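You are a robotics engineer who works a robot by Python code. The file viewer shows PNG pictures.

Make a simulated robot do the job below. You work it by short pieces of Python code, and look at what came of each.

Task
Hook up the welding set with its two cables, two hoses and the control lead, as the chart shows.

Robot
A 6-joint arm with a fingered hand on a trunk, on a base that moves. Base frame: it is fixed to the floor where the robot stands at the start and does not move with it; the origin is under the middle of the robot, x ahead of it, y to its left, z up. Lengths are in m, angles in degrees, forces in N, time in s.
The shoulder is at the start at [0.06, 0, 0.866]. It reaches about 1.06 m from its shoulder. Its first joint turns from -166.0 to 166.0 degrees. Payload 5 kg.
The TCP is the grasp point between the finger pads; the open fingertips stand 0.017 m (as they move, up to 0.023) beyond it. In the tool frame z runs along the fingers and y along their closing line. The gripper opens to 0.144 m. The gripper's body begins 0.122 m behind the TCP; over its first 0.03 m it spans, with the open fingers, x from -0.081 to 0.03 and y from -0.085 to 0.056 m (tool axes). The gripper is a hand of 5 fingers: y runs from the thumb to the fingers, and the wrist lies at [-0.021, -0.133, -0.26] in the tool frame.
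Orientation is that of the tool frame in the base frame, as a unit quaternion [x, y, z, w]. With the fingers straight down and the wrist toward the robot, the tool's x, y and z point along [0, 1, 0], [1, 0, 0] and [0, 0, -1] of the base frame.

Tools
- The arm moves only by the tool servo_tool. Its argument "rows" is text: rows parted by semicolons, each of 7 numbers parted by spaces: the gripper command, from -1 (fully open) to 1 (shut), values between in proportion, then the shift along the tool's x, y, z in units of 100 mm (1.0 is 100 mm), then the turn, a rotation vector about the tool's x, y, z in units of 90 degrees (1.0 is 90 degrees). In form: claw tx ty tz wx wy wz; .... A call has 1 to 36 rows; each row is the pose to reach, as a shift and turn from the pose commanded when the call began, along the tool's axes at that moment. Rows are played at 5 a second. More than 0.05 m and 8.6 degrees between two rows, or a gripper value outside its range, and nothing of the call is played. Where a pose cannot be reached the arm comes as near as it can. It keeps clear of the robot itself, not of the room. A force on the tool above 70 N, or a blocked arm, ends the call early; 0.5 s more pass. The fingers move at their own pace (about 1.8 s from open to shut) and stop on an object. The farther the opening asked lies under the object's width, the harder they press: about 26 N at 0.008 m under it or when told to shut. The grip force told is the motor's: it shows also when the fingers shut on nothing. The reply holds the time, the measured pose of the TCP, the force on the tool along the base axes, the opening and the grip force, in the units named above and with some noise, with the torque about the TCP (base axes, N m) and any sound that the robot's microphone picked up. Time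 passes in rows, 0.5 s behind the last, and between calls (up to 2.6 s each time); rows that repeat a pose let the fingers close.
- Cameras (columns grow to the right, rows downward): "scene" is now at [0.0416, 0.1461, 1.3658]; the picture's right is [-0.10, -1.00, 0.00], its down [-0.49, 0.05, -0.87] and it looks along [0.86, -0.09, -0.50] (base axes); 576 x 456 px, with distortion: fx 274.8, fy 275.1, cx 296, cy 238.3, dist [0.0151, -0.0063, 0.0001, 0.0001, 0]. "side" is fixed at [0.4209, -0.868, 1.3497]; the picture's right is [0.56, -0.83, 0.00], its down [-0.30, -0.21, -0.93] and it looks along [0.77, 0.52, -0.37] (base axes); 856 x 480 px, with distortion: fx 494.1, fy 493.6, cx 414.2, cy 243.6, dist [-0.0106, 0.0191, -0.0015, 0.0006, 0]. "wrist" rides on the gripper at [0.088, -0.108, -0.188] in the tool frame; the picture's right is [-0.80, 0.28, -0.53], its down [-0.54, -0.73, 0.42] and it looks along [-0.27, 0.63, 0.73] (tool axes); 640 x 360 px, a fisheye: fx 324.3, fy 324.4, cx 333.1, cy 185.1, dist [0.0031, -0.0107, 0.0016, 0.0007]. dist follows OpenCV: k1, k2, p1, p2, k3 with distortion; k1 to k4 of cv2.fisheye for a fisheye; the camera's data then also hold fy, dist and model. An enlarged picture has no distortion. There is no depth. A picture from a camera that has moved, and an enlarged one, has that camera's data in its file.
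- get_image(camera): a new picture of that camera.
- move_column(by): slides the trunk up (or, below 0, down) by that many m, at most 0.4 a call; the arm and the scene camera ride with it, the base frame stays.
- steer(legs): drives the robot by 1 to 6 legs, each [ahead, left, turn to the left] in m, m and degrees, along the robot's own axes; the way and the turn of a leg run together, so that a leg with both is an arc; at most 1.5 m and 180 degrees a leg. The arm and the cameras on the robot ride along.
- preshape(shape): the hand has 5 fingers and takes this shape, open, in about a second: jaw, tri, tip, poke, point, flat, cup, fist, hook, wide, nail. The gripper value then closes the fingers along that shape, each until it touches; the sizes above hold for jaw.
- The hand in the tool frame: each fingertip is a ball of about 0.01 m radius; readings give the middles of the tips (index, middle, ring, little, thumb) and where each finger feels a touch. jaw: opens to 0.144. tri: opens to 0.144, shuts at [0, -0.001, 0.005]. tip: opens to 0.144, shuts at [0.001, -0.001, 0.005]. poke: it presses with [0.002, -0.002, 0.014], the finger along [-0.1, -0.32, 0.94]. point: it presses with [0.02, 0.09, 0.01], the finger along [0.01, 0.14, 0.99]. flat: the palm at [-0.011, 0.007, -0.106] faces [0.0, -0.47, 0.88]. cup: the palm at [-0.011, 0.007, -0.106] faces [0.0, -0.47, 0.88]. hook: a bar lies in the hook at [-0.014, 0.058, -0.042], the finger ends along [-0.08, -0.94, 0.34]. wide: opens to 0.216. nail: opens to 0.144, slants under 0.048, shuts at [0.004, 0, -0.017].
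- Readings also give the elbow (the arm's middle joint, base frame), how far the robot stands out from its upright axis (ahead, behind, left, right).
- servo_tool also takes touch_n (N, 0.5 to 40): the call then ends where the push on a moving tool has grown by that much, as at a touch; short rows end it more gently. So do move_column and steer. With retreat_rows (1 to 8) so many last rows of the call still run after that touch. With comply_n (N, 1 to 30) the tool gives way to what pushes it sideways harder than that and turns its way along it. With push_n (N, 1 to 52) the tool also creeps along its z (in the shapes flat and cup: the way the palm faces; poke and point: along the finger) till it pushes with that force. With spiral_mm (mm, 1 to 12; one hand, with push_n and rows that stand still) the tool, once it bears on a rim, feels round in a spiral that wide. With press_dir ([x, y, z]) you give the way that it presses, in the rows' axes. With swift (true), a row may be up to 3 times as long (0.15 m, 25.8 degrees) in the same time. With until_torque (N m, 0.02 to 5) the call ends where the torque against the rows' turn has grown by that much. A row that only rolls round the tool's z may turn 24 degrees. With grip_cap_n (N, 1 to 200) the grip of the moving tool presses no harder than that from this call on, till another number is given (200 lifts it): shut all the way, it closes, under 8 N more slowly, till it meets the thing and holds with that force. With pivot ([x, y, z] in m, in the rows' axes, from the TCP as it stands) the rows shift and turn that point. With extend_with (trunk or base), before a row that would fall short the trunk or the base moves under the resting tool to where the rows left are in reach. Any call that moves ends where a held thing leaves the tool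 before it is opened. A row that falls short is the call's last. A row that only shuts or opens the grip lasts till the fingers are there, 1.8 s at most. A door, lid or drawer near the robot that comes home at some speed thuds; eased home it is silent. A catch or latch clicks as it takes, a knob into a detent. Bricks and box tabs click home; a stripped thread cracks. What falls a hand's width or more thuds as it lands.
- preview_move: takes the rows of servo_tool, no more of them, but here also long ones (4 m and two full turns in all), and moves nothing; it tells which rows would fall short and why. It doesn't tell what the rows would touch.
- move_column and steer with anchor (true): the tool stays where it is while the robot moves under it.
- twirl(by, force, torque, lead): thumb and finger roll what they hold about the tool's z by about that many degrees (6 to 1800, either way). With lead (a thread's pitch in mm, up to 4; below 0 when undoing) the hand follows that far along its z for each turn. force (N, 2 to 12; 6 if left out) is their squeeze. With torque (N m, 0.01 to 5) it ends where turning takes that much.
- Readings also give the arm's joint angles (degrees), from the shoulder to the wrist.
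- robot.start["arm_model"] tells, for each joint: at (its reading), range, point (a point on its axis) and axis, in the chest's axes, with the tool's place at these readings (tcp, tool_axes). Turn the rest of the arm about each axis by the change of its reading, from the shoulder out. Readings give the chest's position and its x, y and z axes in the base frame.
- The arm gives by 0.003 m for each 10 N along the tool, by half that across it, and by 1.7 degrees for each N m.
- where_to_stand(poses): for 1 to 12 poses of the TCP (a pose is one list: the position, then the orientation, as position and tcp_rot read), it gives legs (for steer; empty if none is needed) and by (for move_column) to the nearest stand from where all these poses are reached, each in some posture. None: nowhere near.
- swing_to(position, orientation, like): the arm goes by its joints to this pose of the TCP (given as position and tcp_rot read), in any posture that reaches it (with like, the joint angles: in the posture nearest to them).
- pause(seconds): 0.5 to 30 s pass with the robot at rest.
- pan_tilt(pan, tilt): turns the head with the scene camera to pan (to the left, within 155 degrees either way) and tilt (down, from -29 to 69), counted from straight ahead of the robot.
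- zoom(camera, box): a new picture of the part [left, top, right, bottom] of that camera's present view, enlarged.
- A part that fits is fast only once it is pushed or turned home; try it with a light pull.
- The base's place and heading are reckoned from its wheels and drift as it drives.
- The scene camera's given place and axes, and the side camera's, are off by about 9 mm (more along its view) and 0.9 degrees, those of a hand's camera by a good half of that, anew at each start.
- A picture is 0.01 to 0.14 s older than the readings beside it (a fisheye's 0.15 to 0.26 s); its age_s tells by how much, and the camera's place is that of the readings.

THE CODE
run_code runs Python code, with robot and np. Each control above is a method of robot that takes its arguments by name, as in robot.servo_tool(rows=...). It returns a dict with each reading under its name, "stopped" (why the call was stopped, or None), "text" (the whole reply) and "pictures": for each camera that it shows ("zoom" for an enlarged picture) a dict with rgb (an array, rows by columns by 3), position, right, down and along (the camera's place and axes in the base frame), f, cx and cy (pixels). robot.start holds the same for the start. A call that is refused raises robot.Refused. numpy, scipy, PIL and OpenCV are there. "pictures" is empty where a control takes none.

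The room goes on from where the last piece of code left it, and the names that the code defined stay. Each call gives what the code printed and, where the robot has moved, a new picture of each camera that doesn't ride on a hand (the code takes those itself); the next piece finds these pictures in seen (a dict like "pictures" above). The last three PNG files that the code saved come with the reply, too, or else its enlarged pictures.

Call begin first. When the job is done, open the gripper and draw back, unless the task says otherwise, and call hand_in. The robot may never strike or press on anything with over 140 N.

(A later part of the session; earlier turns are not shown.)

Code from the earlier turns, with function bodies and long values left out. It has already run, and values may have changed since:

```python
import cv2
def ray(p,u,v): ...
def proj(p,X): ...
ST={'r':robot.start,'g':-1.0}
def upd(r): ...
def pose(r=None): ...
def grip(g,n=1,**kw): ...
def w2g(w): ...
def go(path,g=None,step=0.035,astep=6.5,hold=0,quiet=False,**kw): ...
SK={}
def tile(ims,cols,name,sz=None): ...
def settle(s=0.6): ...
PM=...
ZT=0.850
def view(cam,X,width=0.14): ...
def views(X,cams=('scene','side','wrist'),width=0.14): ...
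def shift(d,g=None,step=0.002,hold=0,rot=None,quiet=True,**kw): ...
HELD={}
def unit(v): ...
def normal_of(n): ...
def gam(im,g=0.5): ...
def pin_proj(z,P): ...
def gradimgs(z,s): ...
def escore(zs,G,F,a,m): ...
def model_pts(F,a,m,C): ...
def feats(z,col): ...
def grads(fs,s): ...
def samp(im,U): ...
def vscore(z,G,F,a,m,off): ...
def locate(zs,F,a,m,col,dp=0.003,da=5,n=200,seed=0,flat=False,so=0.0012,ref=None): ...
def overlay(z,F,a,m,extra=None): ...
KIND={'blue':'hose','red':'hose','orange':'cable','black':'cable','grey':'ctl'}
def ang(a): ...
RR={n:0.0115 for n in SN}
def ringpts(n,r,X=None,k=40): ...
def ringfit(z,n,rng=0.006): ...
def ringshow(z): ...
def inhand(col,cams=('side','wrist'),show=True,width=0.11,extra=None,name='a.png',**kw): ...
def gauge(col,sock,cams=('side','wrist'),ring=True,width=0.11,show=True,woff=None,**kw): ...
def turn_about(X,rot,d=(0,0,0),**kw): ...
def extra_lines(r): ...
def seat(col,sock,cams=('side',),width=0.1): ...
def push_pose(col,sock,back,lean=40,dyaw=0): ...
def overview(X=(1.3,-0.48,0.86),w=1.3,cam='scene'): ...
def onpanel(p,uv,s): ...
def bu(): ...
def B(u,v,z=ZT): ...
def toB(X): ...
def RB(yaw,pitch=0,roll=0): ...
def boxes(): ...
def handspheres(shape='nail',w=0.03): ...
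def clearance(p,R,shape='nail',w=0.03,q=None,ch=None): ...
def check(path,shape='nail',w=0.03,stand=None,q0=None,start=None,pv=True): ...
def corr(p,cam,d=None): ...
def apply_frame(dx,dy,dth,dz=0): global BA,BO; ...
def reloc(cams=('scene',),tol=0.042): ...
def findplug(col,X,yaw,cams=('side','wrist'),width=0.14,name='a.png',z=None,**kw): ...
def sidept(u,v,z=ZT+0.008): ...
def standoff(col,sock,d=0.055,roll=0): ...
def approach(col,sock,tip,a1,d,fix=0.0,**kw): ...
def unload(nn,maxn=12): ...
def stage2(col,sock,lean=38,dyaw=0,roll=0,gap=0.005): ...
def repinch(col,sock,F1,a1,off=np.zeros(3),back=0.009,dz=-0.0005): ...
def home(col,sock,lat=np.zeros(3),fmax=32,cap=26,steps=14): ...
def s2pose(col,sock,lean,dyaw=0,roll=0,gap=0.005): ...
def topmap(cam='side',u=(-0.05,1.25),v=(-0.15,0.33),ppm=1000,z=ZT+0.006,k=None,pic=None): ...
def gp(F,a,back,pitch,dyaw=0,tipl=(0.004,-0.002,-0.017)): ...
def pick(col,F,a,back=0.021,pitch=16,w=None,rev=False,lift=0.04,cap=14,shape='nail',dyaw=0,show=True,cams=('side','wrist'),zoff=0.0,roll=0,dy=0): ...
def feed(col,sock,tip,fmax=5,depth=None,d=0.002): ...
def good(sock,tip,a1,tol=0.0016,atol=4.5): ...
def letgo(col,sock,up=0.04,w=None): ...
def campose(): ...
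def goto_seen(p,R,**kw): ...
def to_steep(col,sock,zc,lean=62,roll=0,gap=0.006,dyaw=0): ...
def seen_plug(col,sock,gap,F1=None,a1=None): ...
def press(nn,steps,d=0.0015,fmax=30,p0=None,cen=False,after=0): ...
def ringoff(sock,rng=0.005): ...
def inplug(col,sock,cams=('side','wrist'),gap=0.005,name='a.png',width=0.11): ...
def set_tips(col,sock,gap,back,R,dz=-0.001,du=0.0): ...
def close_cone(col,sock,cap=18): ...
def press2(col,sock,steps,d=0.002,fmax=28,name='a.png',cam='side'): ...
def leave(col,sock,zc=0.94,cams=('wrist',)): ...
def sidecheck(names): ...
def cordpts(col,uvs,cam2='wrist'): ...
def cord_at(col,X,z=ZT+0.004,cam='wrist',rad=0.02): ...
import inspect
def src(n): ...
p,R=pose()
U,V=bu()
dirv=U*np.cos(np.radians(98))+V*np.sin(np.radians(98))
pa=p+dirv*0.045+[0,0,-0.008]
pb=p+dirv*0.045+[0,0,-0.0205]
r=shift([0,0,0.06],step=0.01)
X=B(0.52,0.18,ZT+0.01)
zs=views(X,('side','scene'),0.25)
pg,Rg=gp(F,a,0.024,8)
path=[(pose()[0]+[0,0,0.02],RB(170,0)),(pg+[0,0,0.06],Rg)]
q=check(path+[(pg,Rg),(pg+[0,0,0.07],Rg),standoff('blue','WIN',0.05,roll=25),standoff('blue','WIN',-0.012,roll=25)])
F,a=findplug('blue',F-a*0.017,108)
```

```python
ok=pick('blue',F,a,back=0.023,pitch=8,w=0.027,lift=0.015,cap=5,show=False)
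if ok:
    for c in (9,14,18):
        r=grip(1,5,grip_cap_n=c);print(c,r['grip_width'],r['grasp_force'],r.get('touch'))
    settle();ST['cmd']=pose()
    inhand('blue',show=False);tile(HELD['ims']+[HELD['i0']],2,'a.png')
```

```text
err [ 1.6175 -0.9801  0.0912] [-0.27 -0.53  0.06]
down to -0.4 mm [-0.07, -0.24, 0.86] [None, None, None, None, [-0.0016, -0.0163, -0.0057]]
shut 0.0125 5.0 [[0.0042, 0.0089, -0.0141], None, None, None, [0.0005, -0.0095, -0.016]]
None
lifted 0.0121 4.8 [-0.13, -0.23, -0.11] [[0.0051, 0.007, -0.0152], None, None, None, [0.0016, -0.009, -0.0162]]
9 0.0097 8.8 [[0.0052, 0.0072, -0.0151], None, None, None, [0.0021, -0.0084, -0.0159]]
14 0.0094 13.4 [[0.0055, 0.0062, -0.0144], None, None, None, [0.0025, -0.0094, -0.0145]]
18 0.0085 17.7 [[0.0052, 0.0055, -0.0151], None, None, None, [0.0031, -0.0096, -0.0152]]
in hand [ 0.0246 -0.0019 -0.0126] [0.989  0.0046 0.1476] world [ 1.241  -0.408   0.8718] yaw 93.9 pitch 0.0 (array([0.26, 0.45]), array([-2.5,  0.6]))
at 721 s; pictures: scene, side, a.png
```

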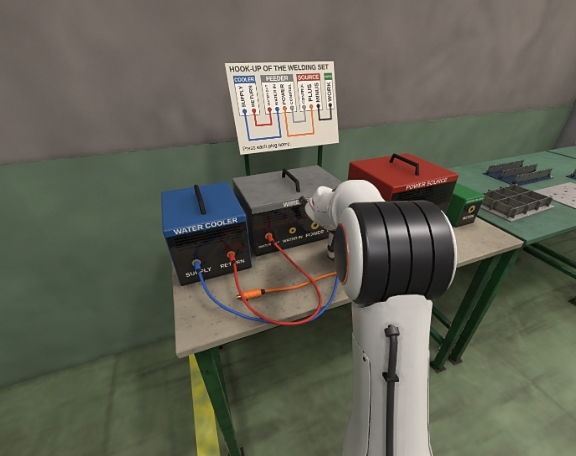

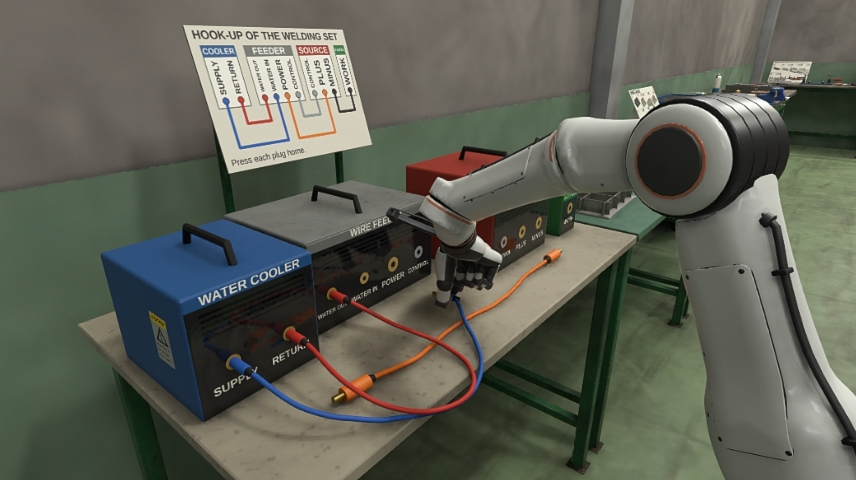

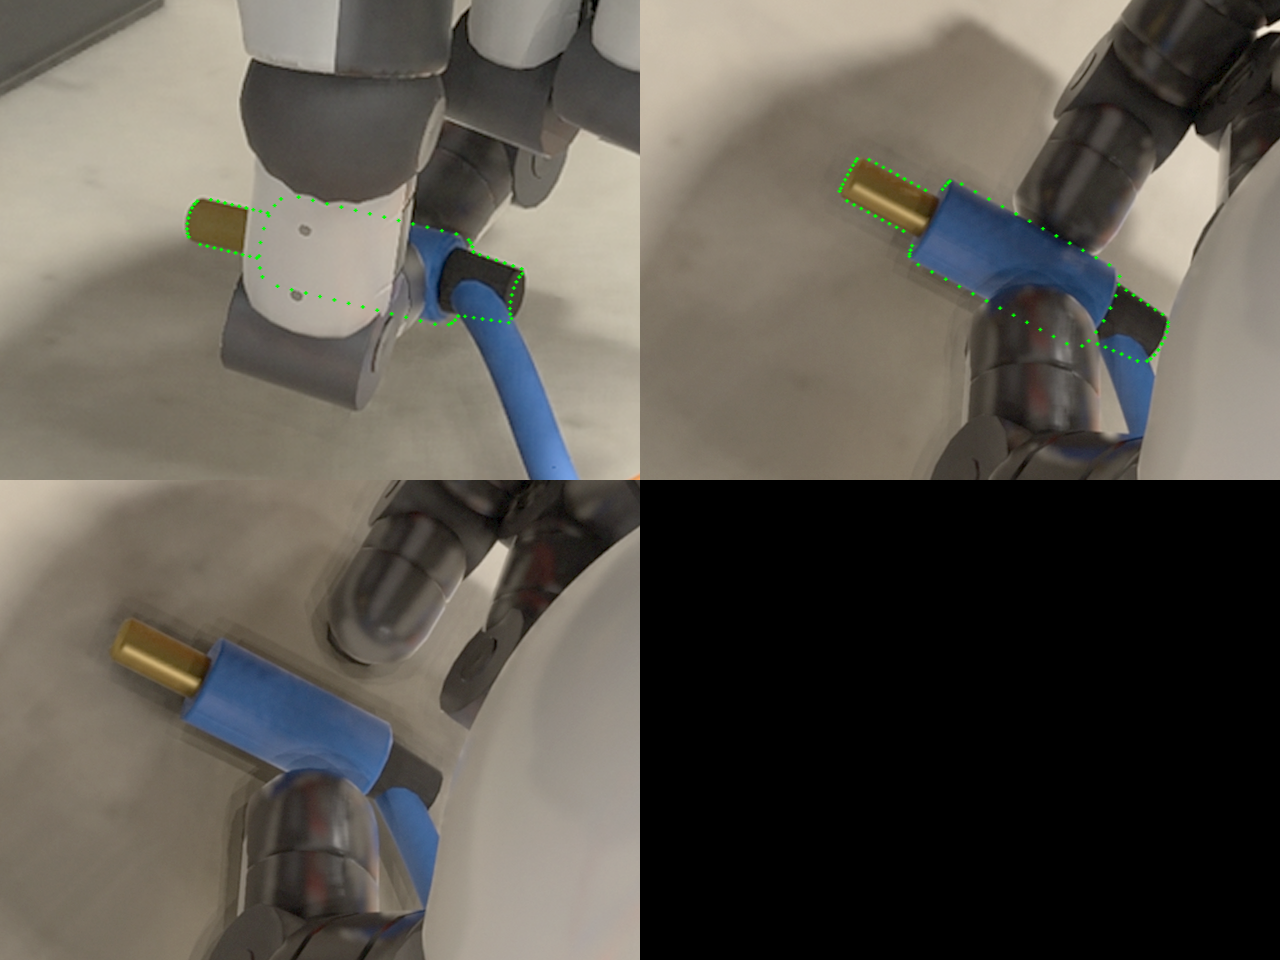

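```python
ps,Rs=standoff('blue','WIN',0.045,roll=40)
U,V=bu()
path=[(pose()[0]+[0,0,0.03],pose()[1]),(ps+U*0.07-V*0.012+[0,0,0.005],Rs),(ps,Rs)]
check(path)
r=go(path,step=0.01,astep=3,quiet=True,touch_n=8);print(r['stopped'],r['grasp_force'],r.get('touch'));settle(1)
tip,a1=gauge('blue','WIN')
```

```text
[0.533 0.166 0.886] [ 16.  18.  95. -53.  55.  70.] min|j6| 53 maxj4 96 (0.059, 'camera', 'feeder') 
[0.466 0.187 0.917] [ 25.  31.  68. -21.  91.  38.] min|j6| 61 maxj4 90 (0.073, 'camera', 'feeder') 
[0.396 0.199 0.912] [ 19.  27.  74. -20.  87.  46.] min|j6| 87 maxj4 74 (0.064, 'index', 'feeder') 
every row is in reach
None 18.2 [[0.0053, 0.0059, -0.0146], None, None, None, [0.0031, -0.009, -0.0151]]
ring [ 1.6 -2.7 -0.6] 0.54
tip-socket (right,in,up) mm [ -0.7 -42.3  -3.7] yaw err -1.2 pitch -2.0 hand [ 0.0242  0.0015 -0.0119] [0.9874 0.046  0.1512] (array([0.34, 0.4 ]), array([-0.2, -0.2]))
at 729 s; pictures: scene, side, a.png
```

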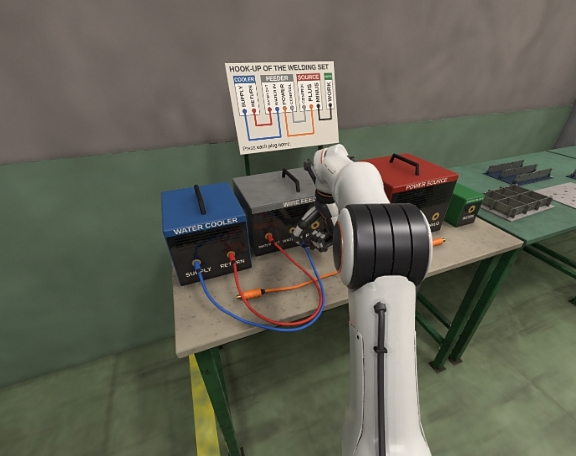

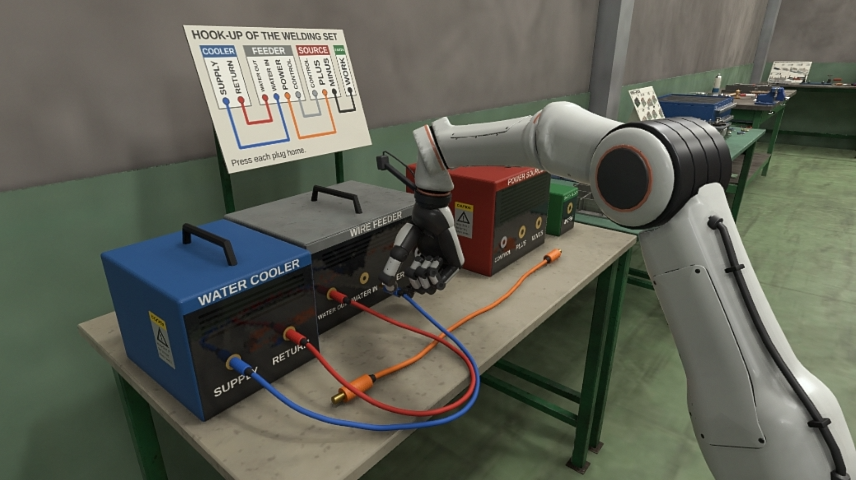

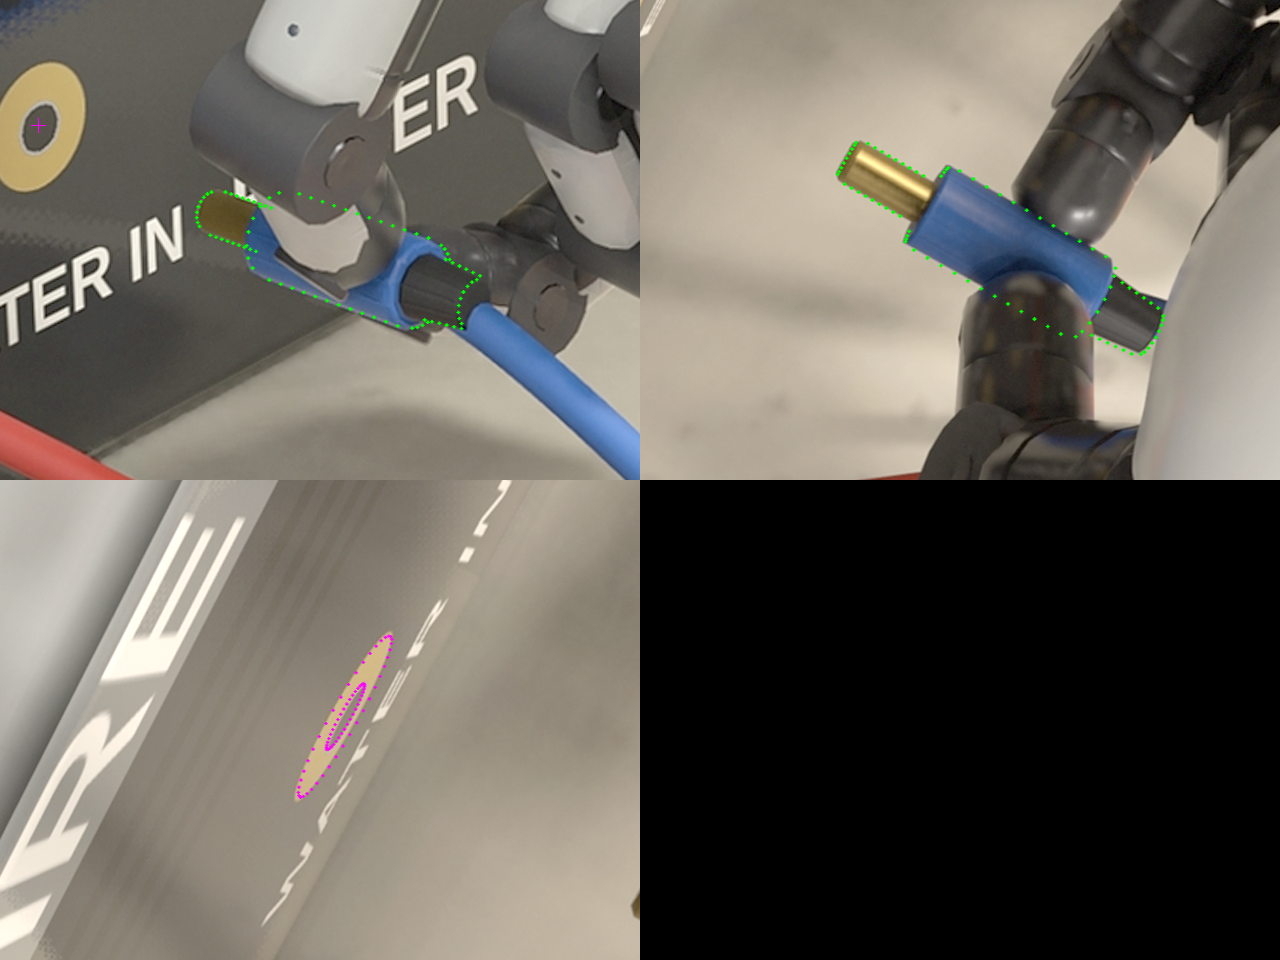

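```python
tip,a1=approach('blue','WIN',tip,a1,0.036,fix=0.7,show=False)
woff=HELD['off'].copy()
tip,a1=approach('blue','WIN',tip,a1,0.006,fix=0.5,ring=False,woff=woff)
print(good('WIN',tip,a1))
```

```text
ring [ 0.2 -2.  -0.3] 0.51
tip-socket (right,in,up) mm [ -0.3 -35.8  -0. ] yaw err -0.7 pitch -0.5 hand [ 0.0246 -0.0002 -0.0114] [0.9877 0.0407 0.1508] (array([0.35, 0.41]), array([-0.2, -0.5]))
tip-socket (right,in,up) mm [ 1.6 -6.3 -0.9] yaw err -0.1 pitch -0.2 hand [ 0.0264  0.0006 -0.0105] [0.988  0.038  0.1497] (array([0.36, 0.39]), array([-0.5, -0.2]))
False
at 734 s; pictures: scene, side, a.png
```

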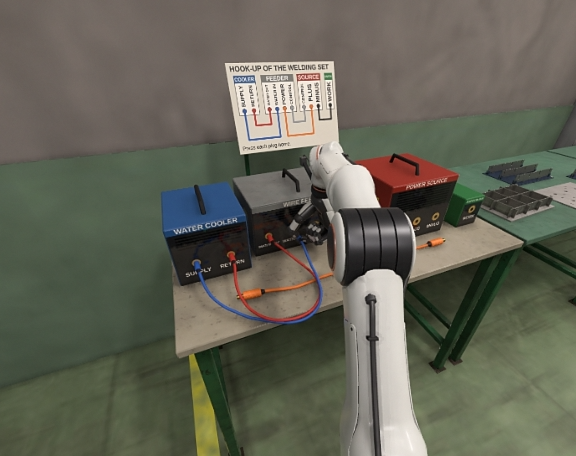

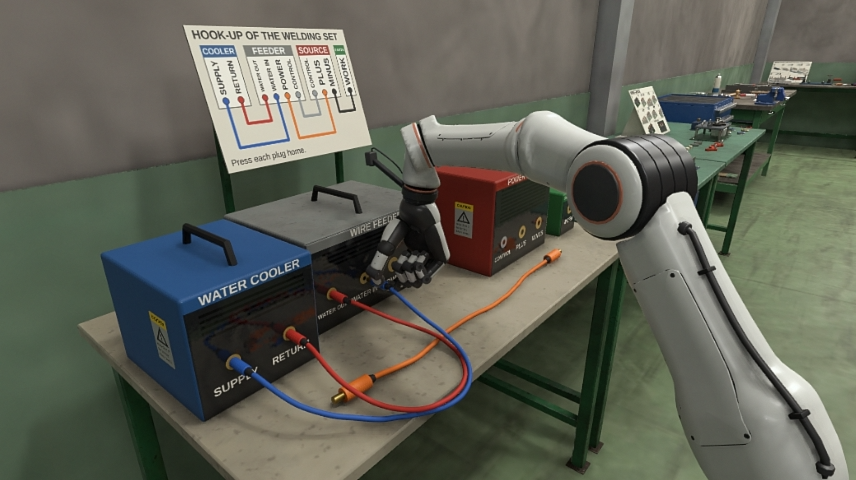

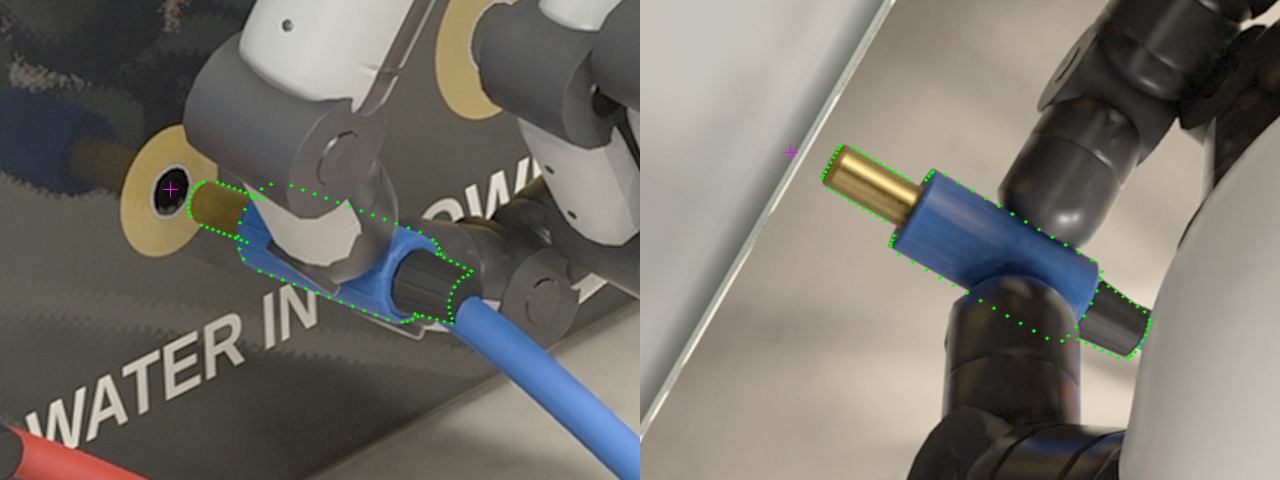

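```python
tip,a1=approach('blue','WIN',tip,a1,0.005,fix=0.0,ring=False,woff=woff,show=False)
if good('WIN',tip,a1):
    x=feed('blue','WIN',tip,fmax=9,depth=0.019)
tile([gam(z['rgb'],0.6) for z in views(SK['WIN']-normal_of('WIN')*0.015,('side','wrist'),0.11)],2,'a.png')
```

```text
tip-socket (right,in,up) mm [ 0.6 -4.4 -0.3] yaw err 0.1 pitch -0.1 hand [ 0.0265  0.0007 -0.0106] [0.9879 0.0347 0.1512] (array([0.37, 0.39]), array([-1.3, -0.2]))
-1:(0.1 -0.4 -0.5) 1:(-0.2 -3.0 -0.6)
17.9 [[0.0048, 0.0064, -0.0146], None, None, None, [0.0032, -0.0093, -0.0146]] [0.05, 0.01, -0.01]
at 738 s; pictures: scene, side, a.png
```

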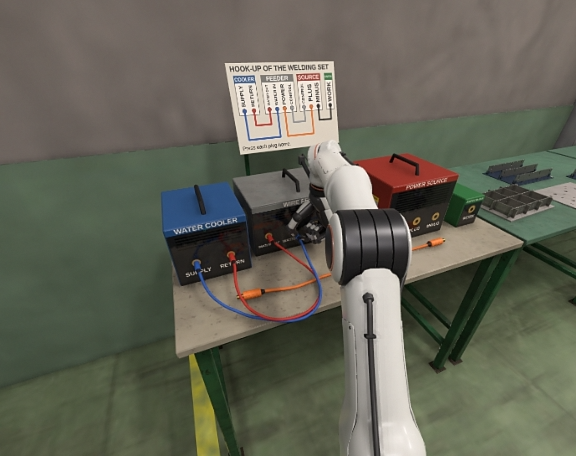

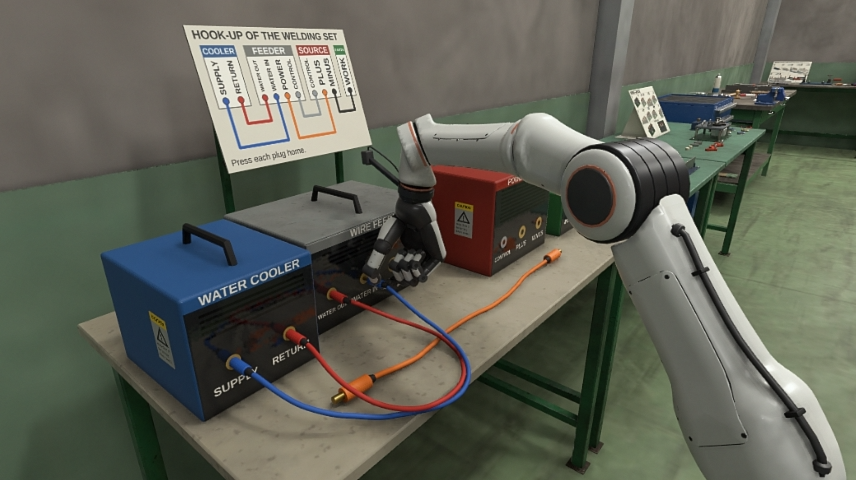

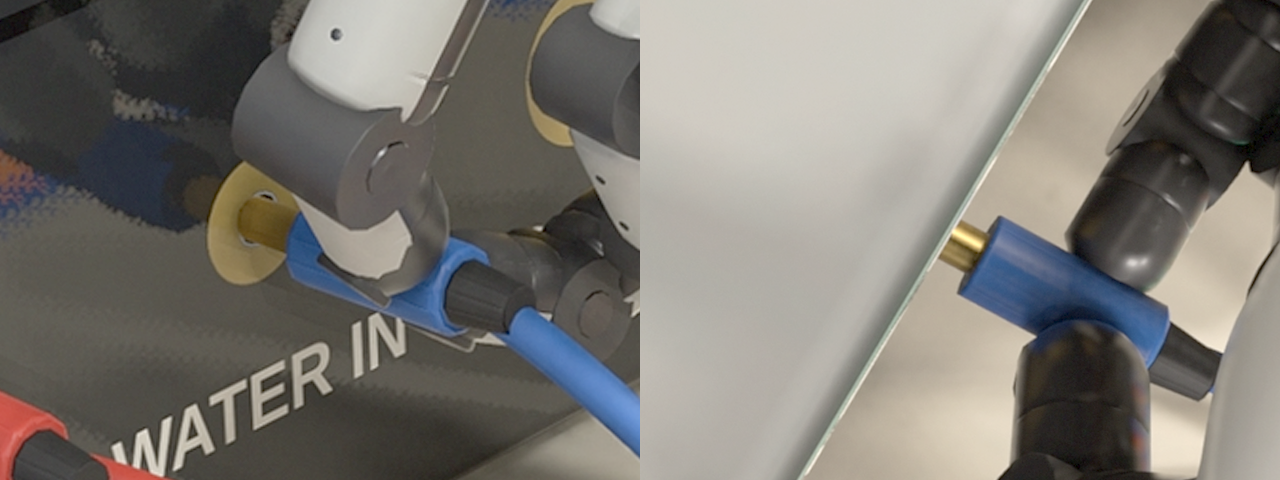

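```python
z=view('side',SK['WIN'],0.04);im=np.ascontiguousarray(gam(z['rgb'],0.6))
nn=normal_of('WIN');uu=np.cross(nn,[0,0,1.])
for d,c in((uu*0.004,(255,0,0)),(np.array([0,0,0.004]),(0,255,0)),(-nn*0.004,(0,128,255))):
    cv2.line(im,tuple(int(t) for t in proj(z,SK['WIN'])),tuple(int(t) for t in proj(z,SK['WIN']+d)),c,1)
tip,a1=gauge('blue','WIN',ring=False,woff=woff,show=False,dp=0.0015,da=3)
tile([im,gam(z['rgb'],0.6)],2,'a.png')
```

```text
tip-socket (right,in,up) mm [-2.1 -0.8  1.3] yaw err 1.8 pitch -0.1 hand [ 0.0243 -0.0002 -0.0116] [0.9854 0.0121 0.1698] (array([0.27, 0.25]), array([-1.9, -0.8]))
at 738 s; pictures: a.png
```

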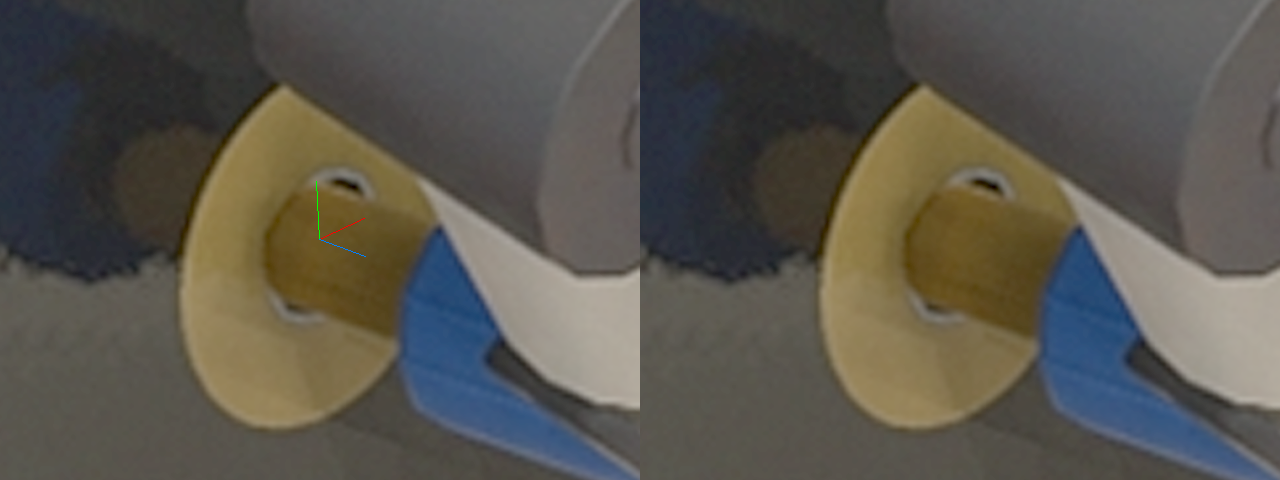

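```python
r=shift(-nn*0.002,step=0.001,hold=1);r=shift(uu*0.0012,step=0.001,hold=1)
x=feed('blue','WIN',SK['WIN']-nn*0.0015,fmax=9,depth=0.019)
tile([gam(z['rgb'],0.6) for z in views(SK['WIN']-normal_of('WIN')*0.015,('side','wrist'),0.11)],2,'a.png')
```

```text
-1:(0.2 -0.3 -0.2) 1:(0.6 -3.8 -0.5)
17.9 [[0.005, 0.0073, -0.0145], None, None, None, [0.0029, -0.0087, -0.0144]] [0.1, -0.01, -0.03]
at 742 s; pictures: scene, side, a.png
```

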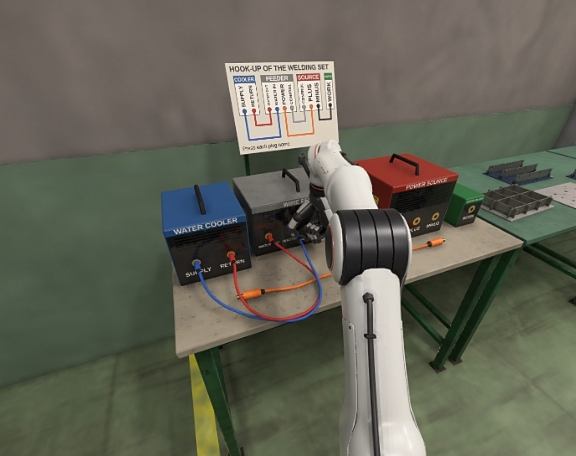

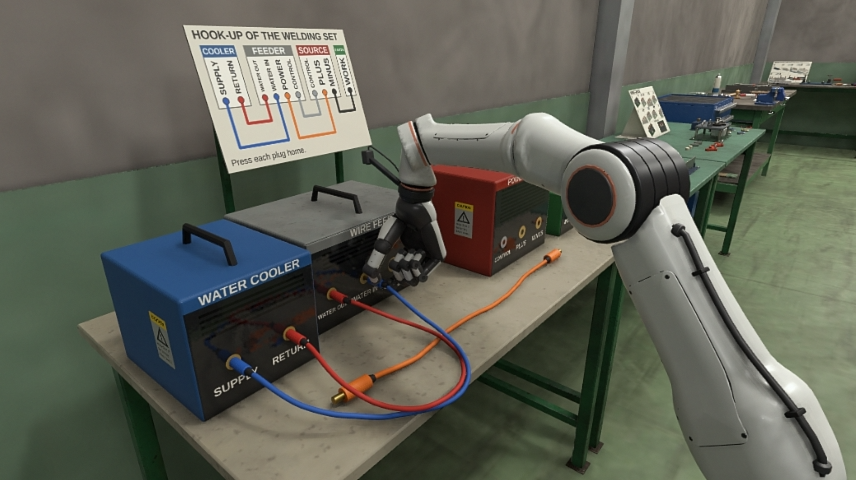

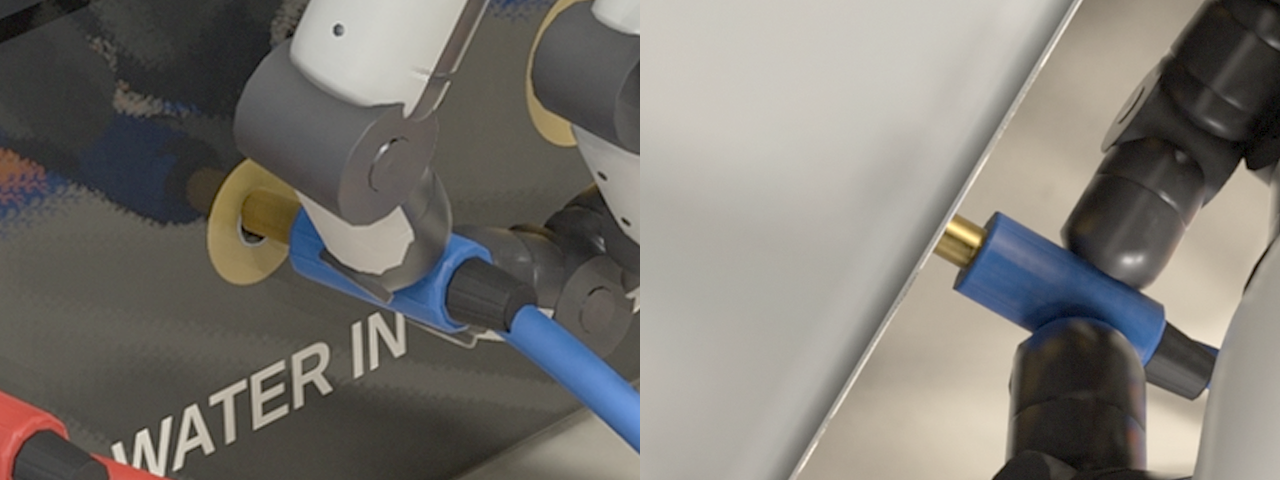

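```python
def rimfit(col,sock,cam='side',depth=0.0,name='a.png'):
    m=PM[KIND[col]];nn=normal_of(sock);uu=np.cross(nn,[0,0,1.]);z=view(cam,SK[sock],0.045)
    off,sc=ringfit(z,sock,0.002);d=unit(SK[sock]-z['position']);C=SK[sock]+off-d*(off@nn)/(d@nn)
    im=np.log(np.asarray(z['rgb']).astype(np.float32)+10);fs=[cv2.GaussianBlur(im[...,c],(0,0),2.0) for c in range(3)]
    G=[(cv2.Sobel(f,cv2.CV_32F,1,0)/8,cv2.Sobel(f,cv2.CV_32F,0,1)/8) for f in fs]
    def pts(du,dz):
        T=C+uu*du+[0,0,dz]+nn*depth;vd=unit(T-z['position']);s=unit(np.cross(nn,vd));t=np.cross(s,nn);t*=np.sign(t@vd)
        P=[];N=[]
        for th in np.linspace(-80,80,17):
            n_=t*np.cos(np.radians(th))+s*np.sin(np.radians(th));P.append(T+n_*m['rp']);N.append(n_)
        for sg in(1,-1):
            for l in np.linspace(0,0.007,6): P.append(T+sg*s*m['rp']-nn*l);N.append(sg*s)
        P=np.array(P);N=np.array(N);U=pin_proj(z,P)
        Tg=np.cross(N,nn);Tg[17:]=nn;V=pin_proj(z,P+Tg*1e-4)-U;V=np.c_[V[:,1],-V[:,0]];V/=np.linalg.norm(V,axis=1)[:,None]
        V*=np.sign(((pin_proj(z,P+N*1e-4)-U)*V).sum(1))[:,None]
        return U,V
    best=(-9,)
    for du in np.arange(-0.003,0.0031,0.0001):
        for dz in np.arange(-0.003,0.0031,0.0001):
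            U,V=pts(du,dz);g=sum(np.abs(samp(a,U)*V[:,0]+samp(b,U)*V[:,1]) for a,b in G);best=max(best,(np.tanh(g/0.06).mean(),du,dz))
    U,V=pts(*best[1:]);o=np.ascontiguousarray(gam(z['rgb'],0.6)).copy()
    for u in U: cv2.circle(o,(int(round(u[0])),int(round(u[1]))),1,(0,255,0),-1)
    for u in z['ring']: cv2.circle(o,(int(round(u[0])),int(round(u[1]))),1,(255,0,255),-1)
    if name: tile([o,gam(z['rgb'],0.6)],2,name)
    print('ring',(off*1000).round(1),sc,'pin right %.1f up %.1f score %.2f'%(best[1]*1000,best[2]*1000,best[0]));return best[1],best[2]
du,dz=rimfit('blue','WIN')
```

```text
ring [-0.6  0.1 -1. ] 0.38 pin right -1.4 up 3.0 score 0.65
at 742 s; pictures: a.png
```

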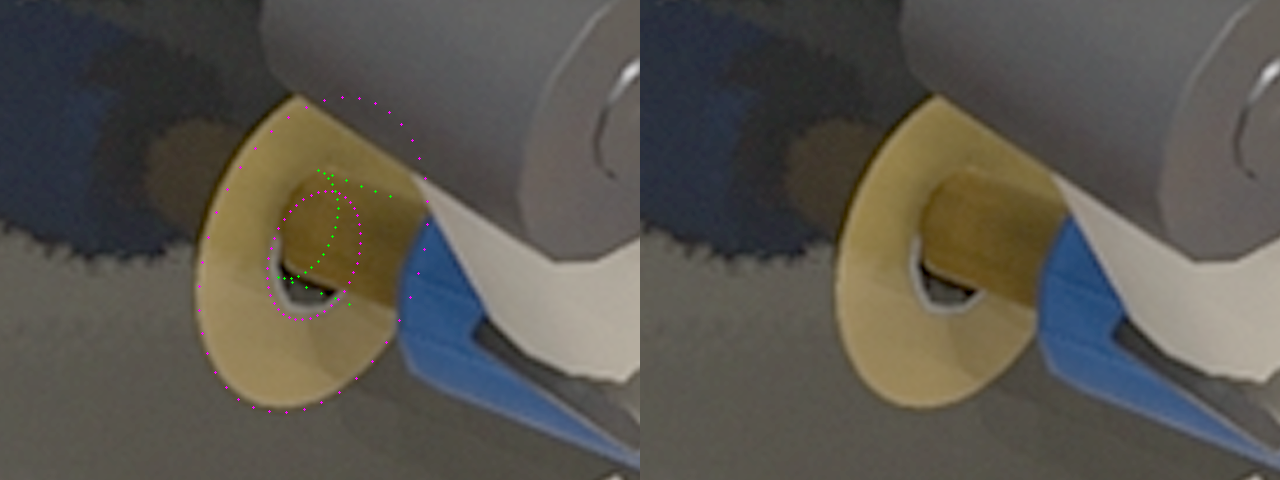

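```python
s=inspect.getsource(rimfit).replace("t*=np.sign(t@vd)","t*=-np.sign(t@vd)").replace("off,sc=ringfit(z,sock,0.002);","off,sc=ringouter(z,sock);")
def ringouter(z,n,rng=0.002):
    im=np.asarray(z['rgb']).astype(np.float32);f=np.log(im.mean(2)+10)
    P,N=ringpts(n,RR[n]);U=pin_proj(z,P);T=np.roll(U,-1,0)-np.roll(U,1,0);V=np.c_[T[:,1],-T[:,0]];V/=np.linalg.norm(V,axis=1)[:,None];V*=np.sign(((U-U.mean(0))*V).sum(1))[:,None]
    ppm=z['f']/np.linalg.norm(SK[n]-z['position']);g=grads([f],0.25e-3*ppm)[0];ts=np.arange(-rng,rng+1e-9,0.0001)*ppm
    O=np.array([[x,y] for x in ts for y in ts]);sc=[np.tanh(np.maximum(0,-(samp(g[0],U+o)*V[:,0]+samp(g[1],U+o)*V[:,1]))/0.8).mean() for o in O];off=O[np.argmax(sc)];z['ring']=U+off
    o,d=ray(z,*(pin_proj(z,SK[n])+off));X=o+d*((SK[n]-o)@d);return X-SK[n],round(float(max(sc)),2)
exec(s)
du,dz=rimfit('blue','WIN',name='b.png')
r=shift(-nn*0.002,step=0.001,hold=1);r=shift(-uu*0.0008+[0,0,-0.0019],step=0.001,hold=2)
du,dz=rimfit('blue','WIN',depth=-0.001)
```

```text
ring [-0.6  0.3 -0.6] 0.38 pin right 0.8 up 1.6 score 0.90
ring [-0.6  0.3 -0.6] 0.37 pin right -0.2 up 0.6 score 0.98
at 744 s; pictures: scene, side, b.png, a.png
```

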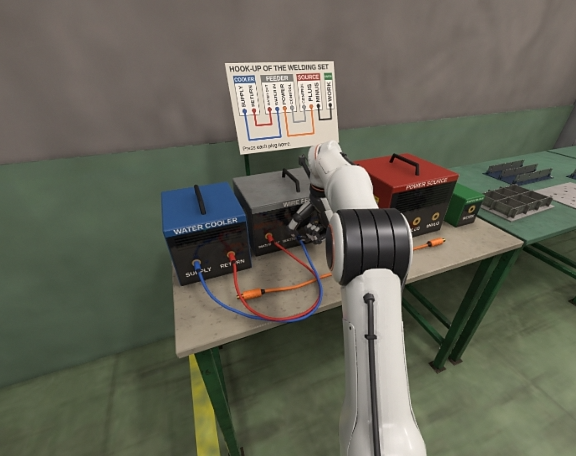

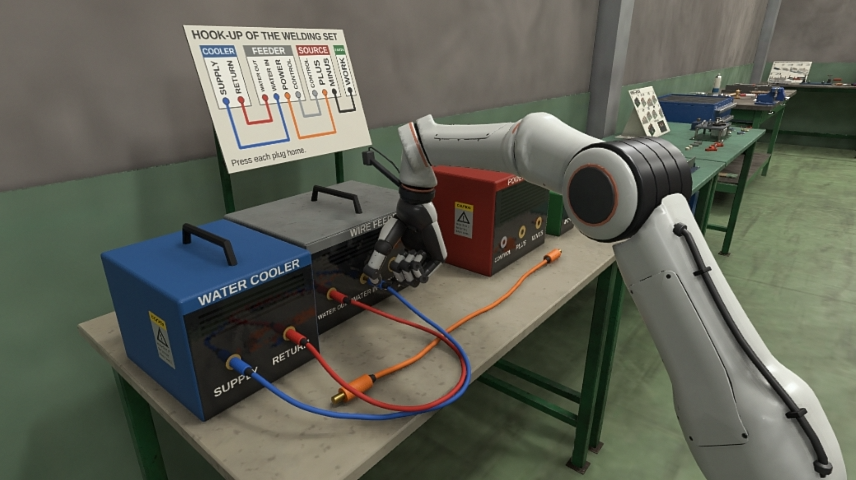

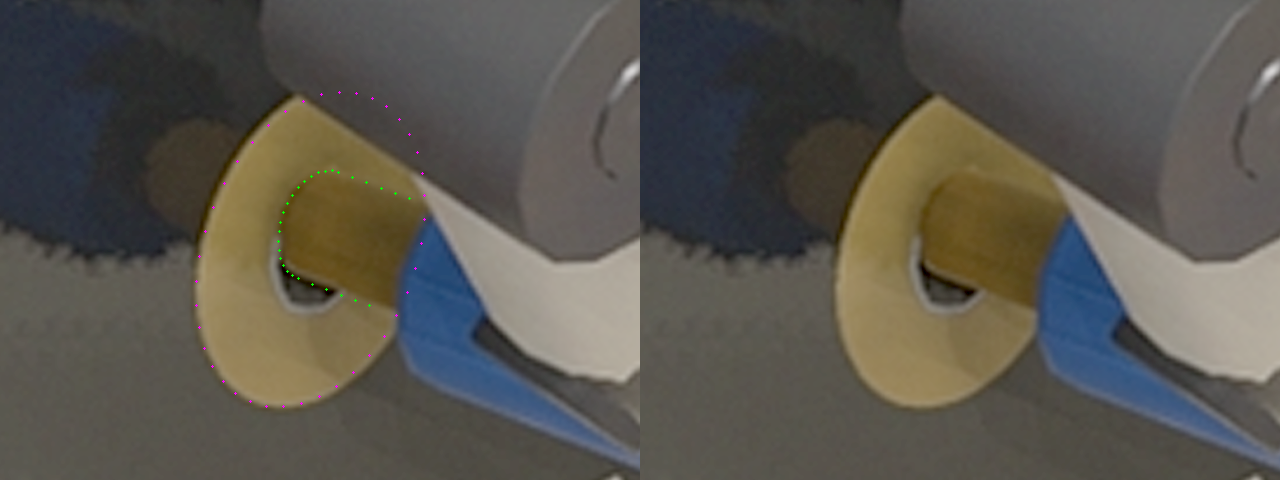

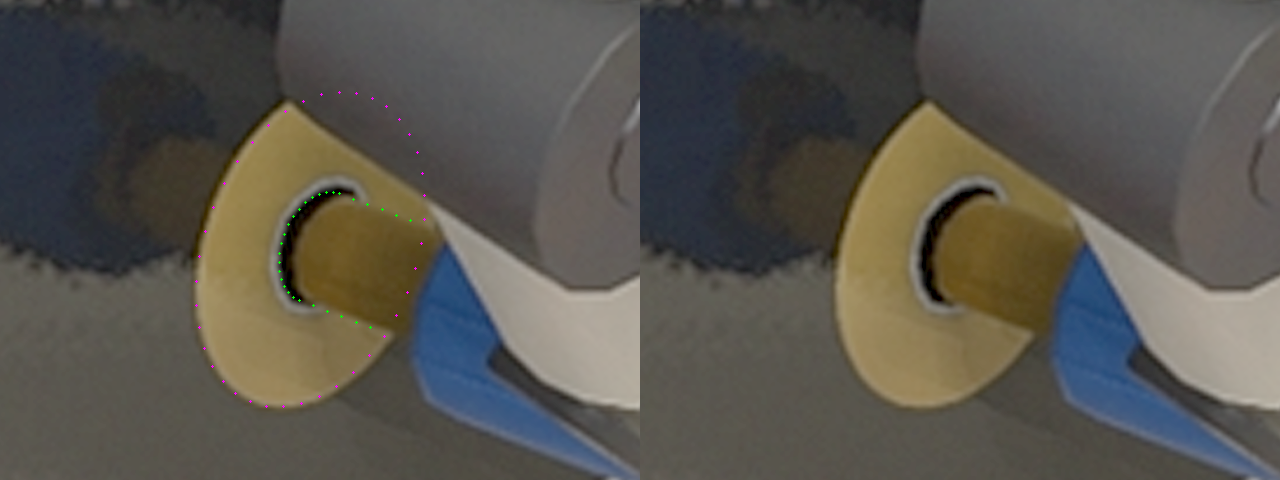

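```python
x=feed('blue','WIN',SK['WIN']-nn*0.0025,fmax=9,depth=0.019)
tile([gam(z['rgb'],0.6) for z in views(SK['WIN']-normal_of('WIN')*0.015,('side','wrist'),0.11)],2,'a.png')
```

```text
-1:(-0.5 -0.0 -0.1) 1:(0.8 -2.1 -0.1) 3:(0.4 -2.2 -0.1) 5:(0.9 -5.4 -0.5) 7:(0.3 -4.7 0.4) 9:(1.0 -6.5 0.2) 11:(0.2 -9.4 0.5)
17.8 [[0.0038, 0.0065, -0.0135], None, None, None, [0.0033, -0.0083, -0.0152]] [0.14, 0.01, -0.08]
at 752 s; pictures: scene, side, a.png
```

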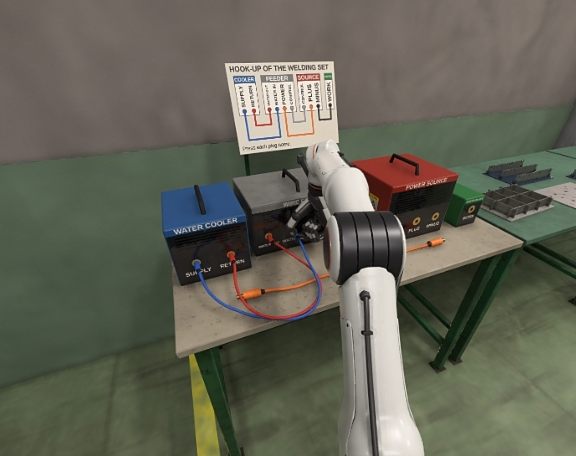

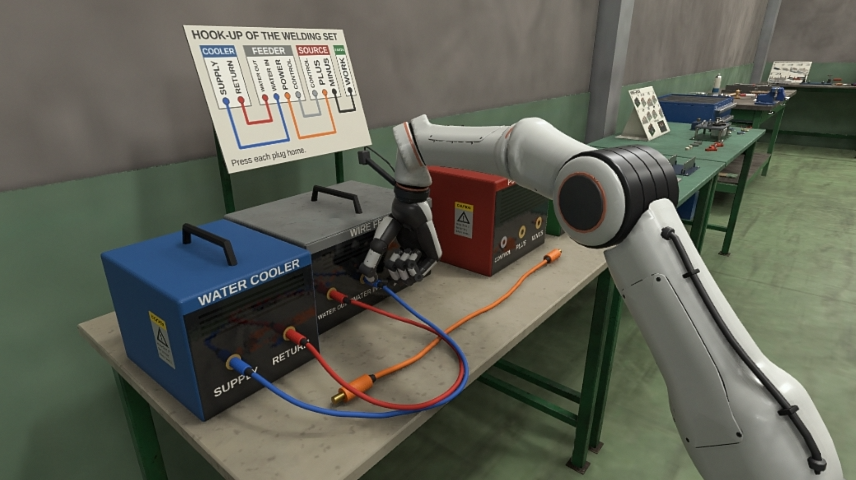

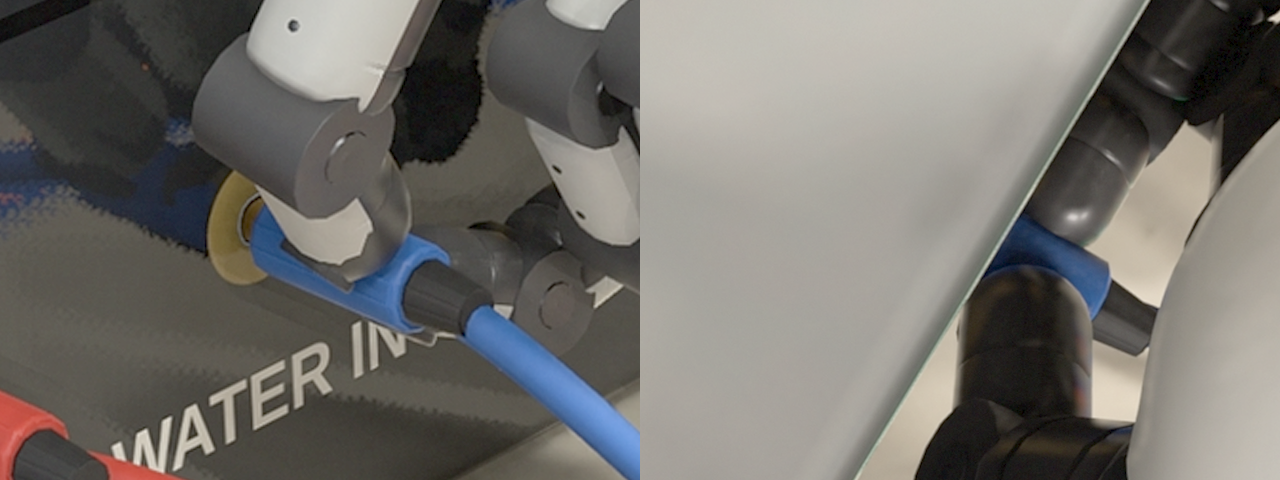

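```python
sn=press(nn,3,d=0.0015,fmax=12.5,cen=True);print('snap',sn)
letgo('blue','WIN',w=0.028)
shift(-nn*0.03+[0,0,0.02],step=0.01);settle()
upd(robot.preshape(shape='tip'));grip(w2g(0.032),3);settle();ST['cmd']=pose()
F1,a1,off=inplug('blue','WIN',gap=0.005)
```

```text
0:(1 -10.4 0) 2:(1 -10.8 -0) 4:(1 -12.5 -0) T [0.14, 0.0, -0.13] tips [  5  13 -16   3 -15 -18]
snap False
ring doubtful [-0.0061  0.0027  0.    ] 0.08
ring [0. 0. 0.] 0.08 face [ 1.8 -7.1 -1.3] rear [  0.8 -41.   -3.7] (array([0.23, 0.47]), array([-0.3,  0.1]))
at 767 s; pictures: scene, side, a.png
```

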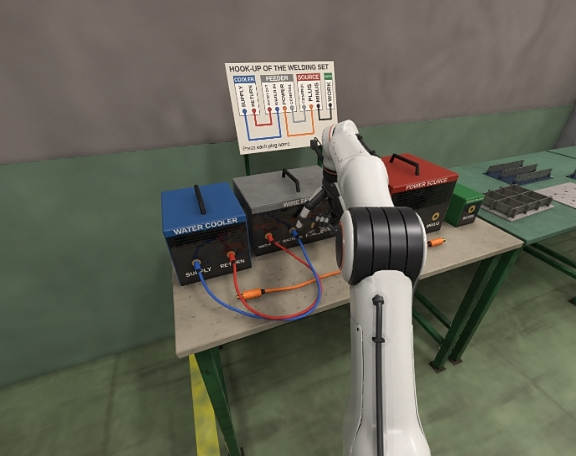

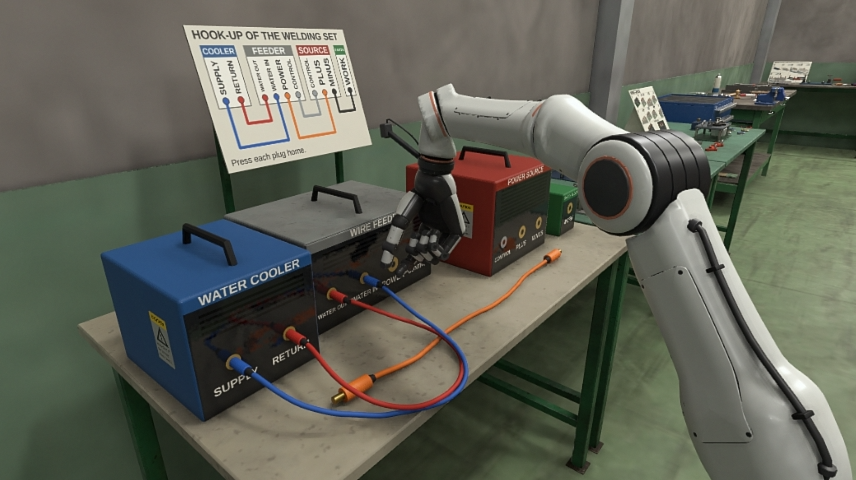

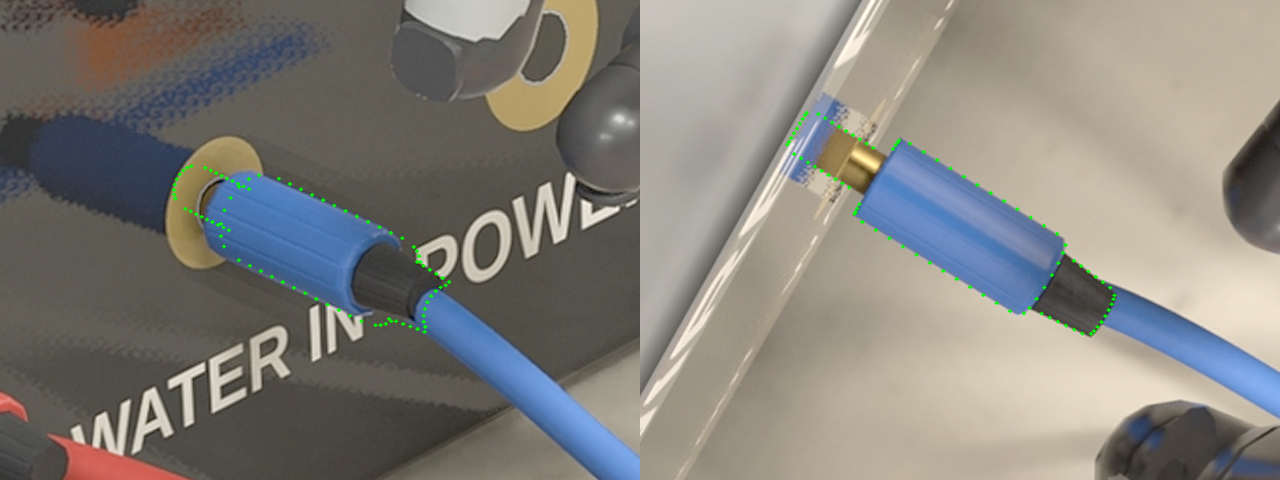

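```python
R2=to_steep('blue','WIN',0.76,gap=0.006)
F1,a1,off=inplug('blue','WIN',gap=0.006)
```

```text
[0.405 0.209 0.993] [  2.   4. 105. -65.  53. 111.] min|j6| 53 maxj4 105 (0.048, 'index', 'feeder') 
every row is in reach
[0.8713, -1.0407, 0.7588] None
[0.405 0.219 0.973] [  3.  -7. 108. -77.  40. 138.] min|j6| 40 maxj4 108 (0.049, 'index', 'feeder') 
[0.405 0.229 0.946] [  3.  -5. 110. -82.  38. 145.] min|j6| 38 maxj4 110 (0.039, 'index', 'feeder') 
[0.404 0.244 0.928] [  2.  -2. 109. -85.  38. 150.] min|j6| 38 maxj4 109 (0.024, 'index', 'feeder') 
every row is in reach
ring [-0.1 -2.2  0. ] 0.46 face [ 0.9 -4.8 -1.7] rear [ -2.5 -38.4   2.4] (array([0.16, 0.24]), array([-0.1,  0.1]))
at 776 s; pictures: scene, side, a.png
```

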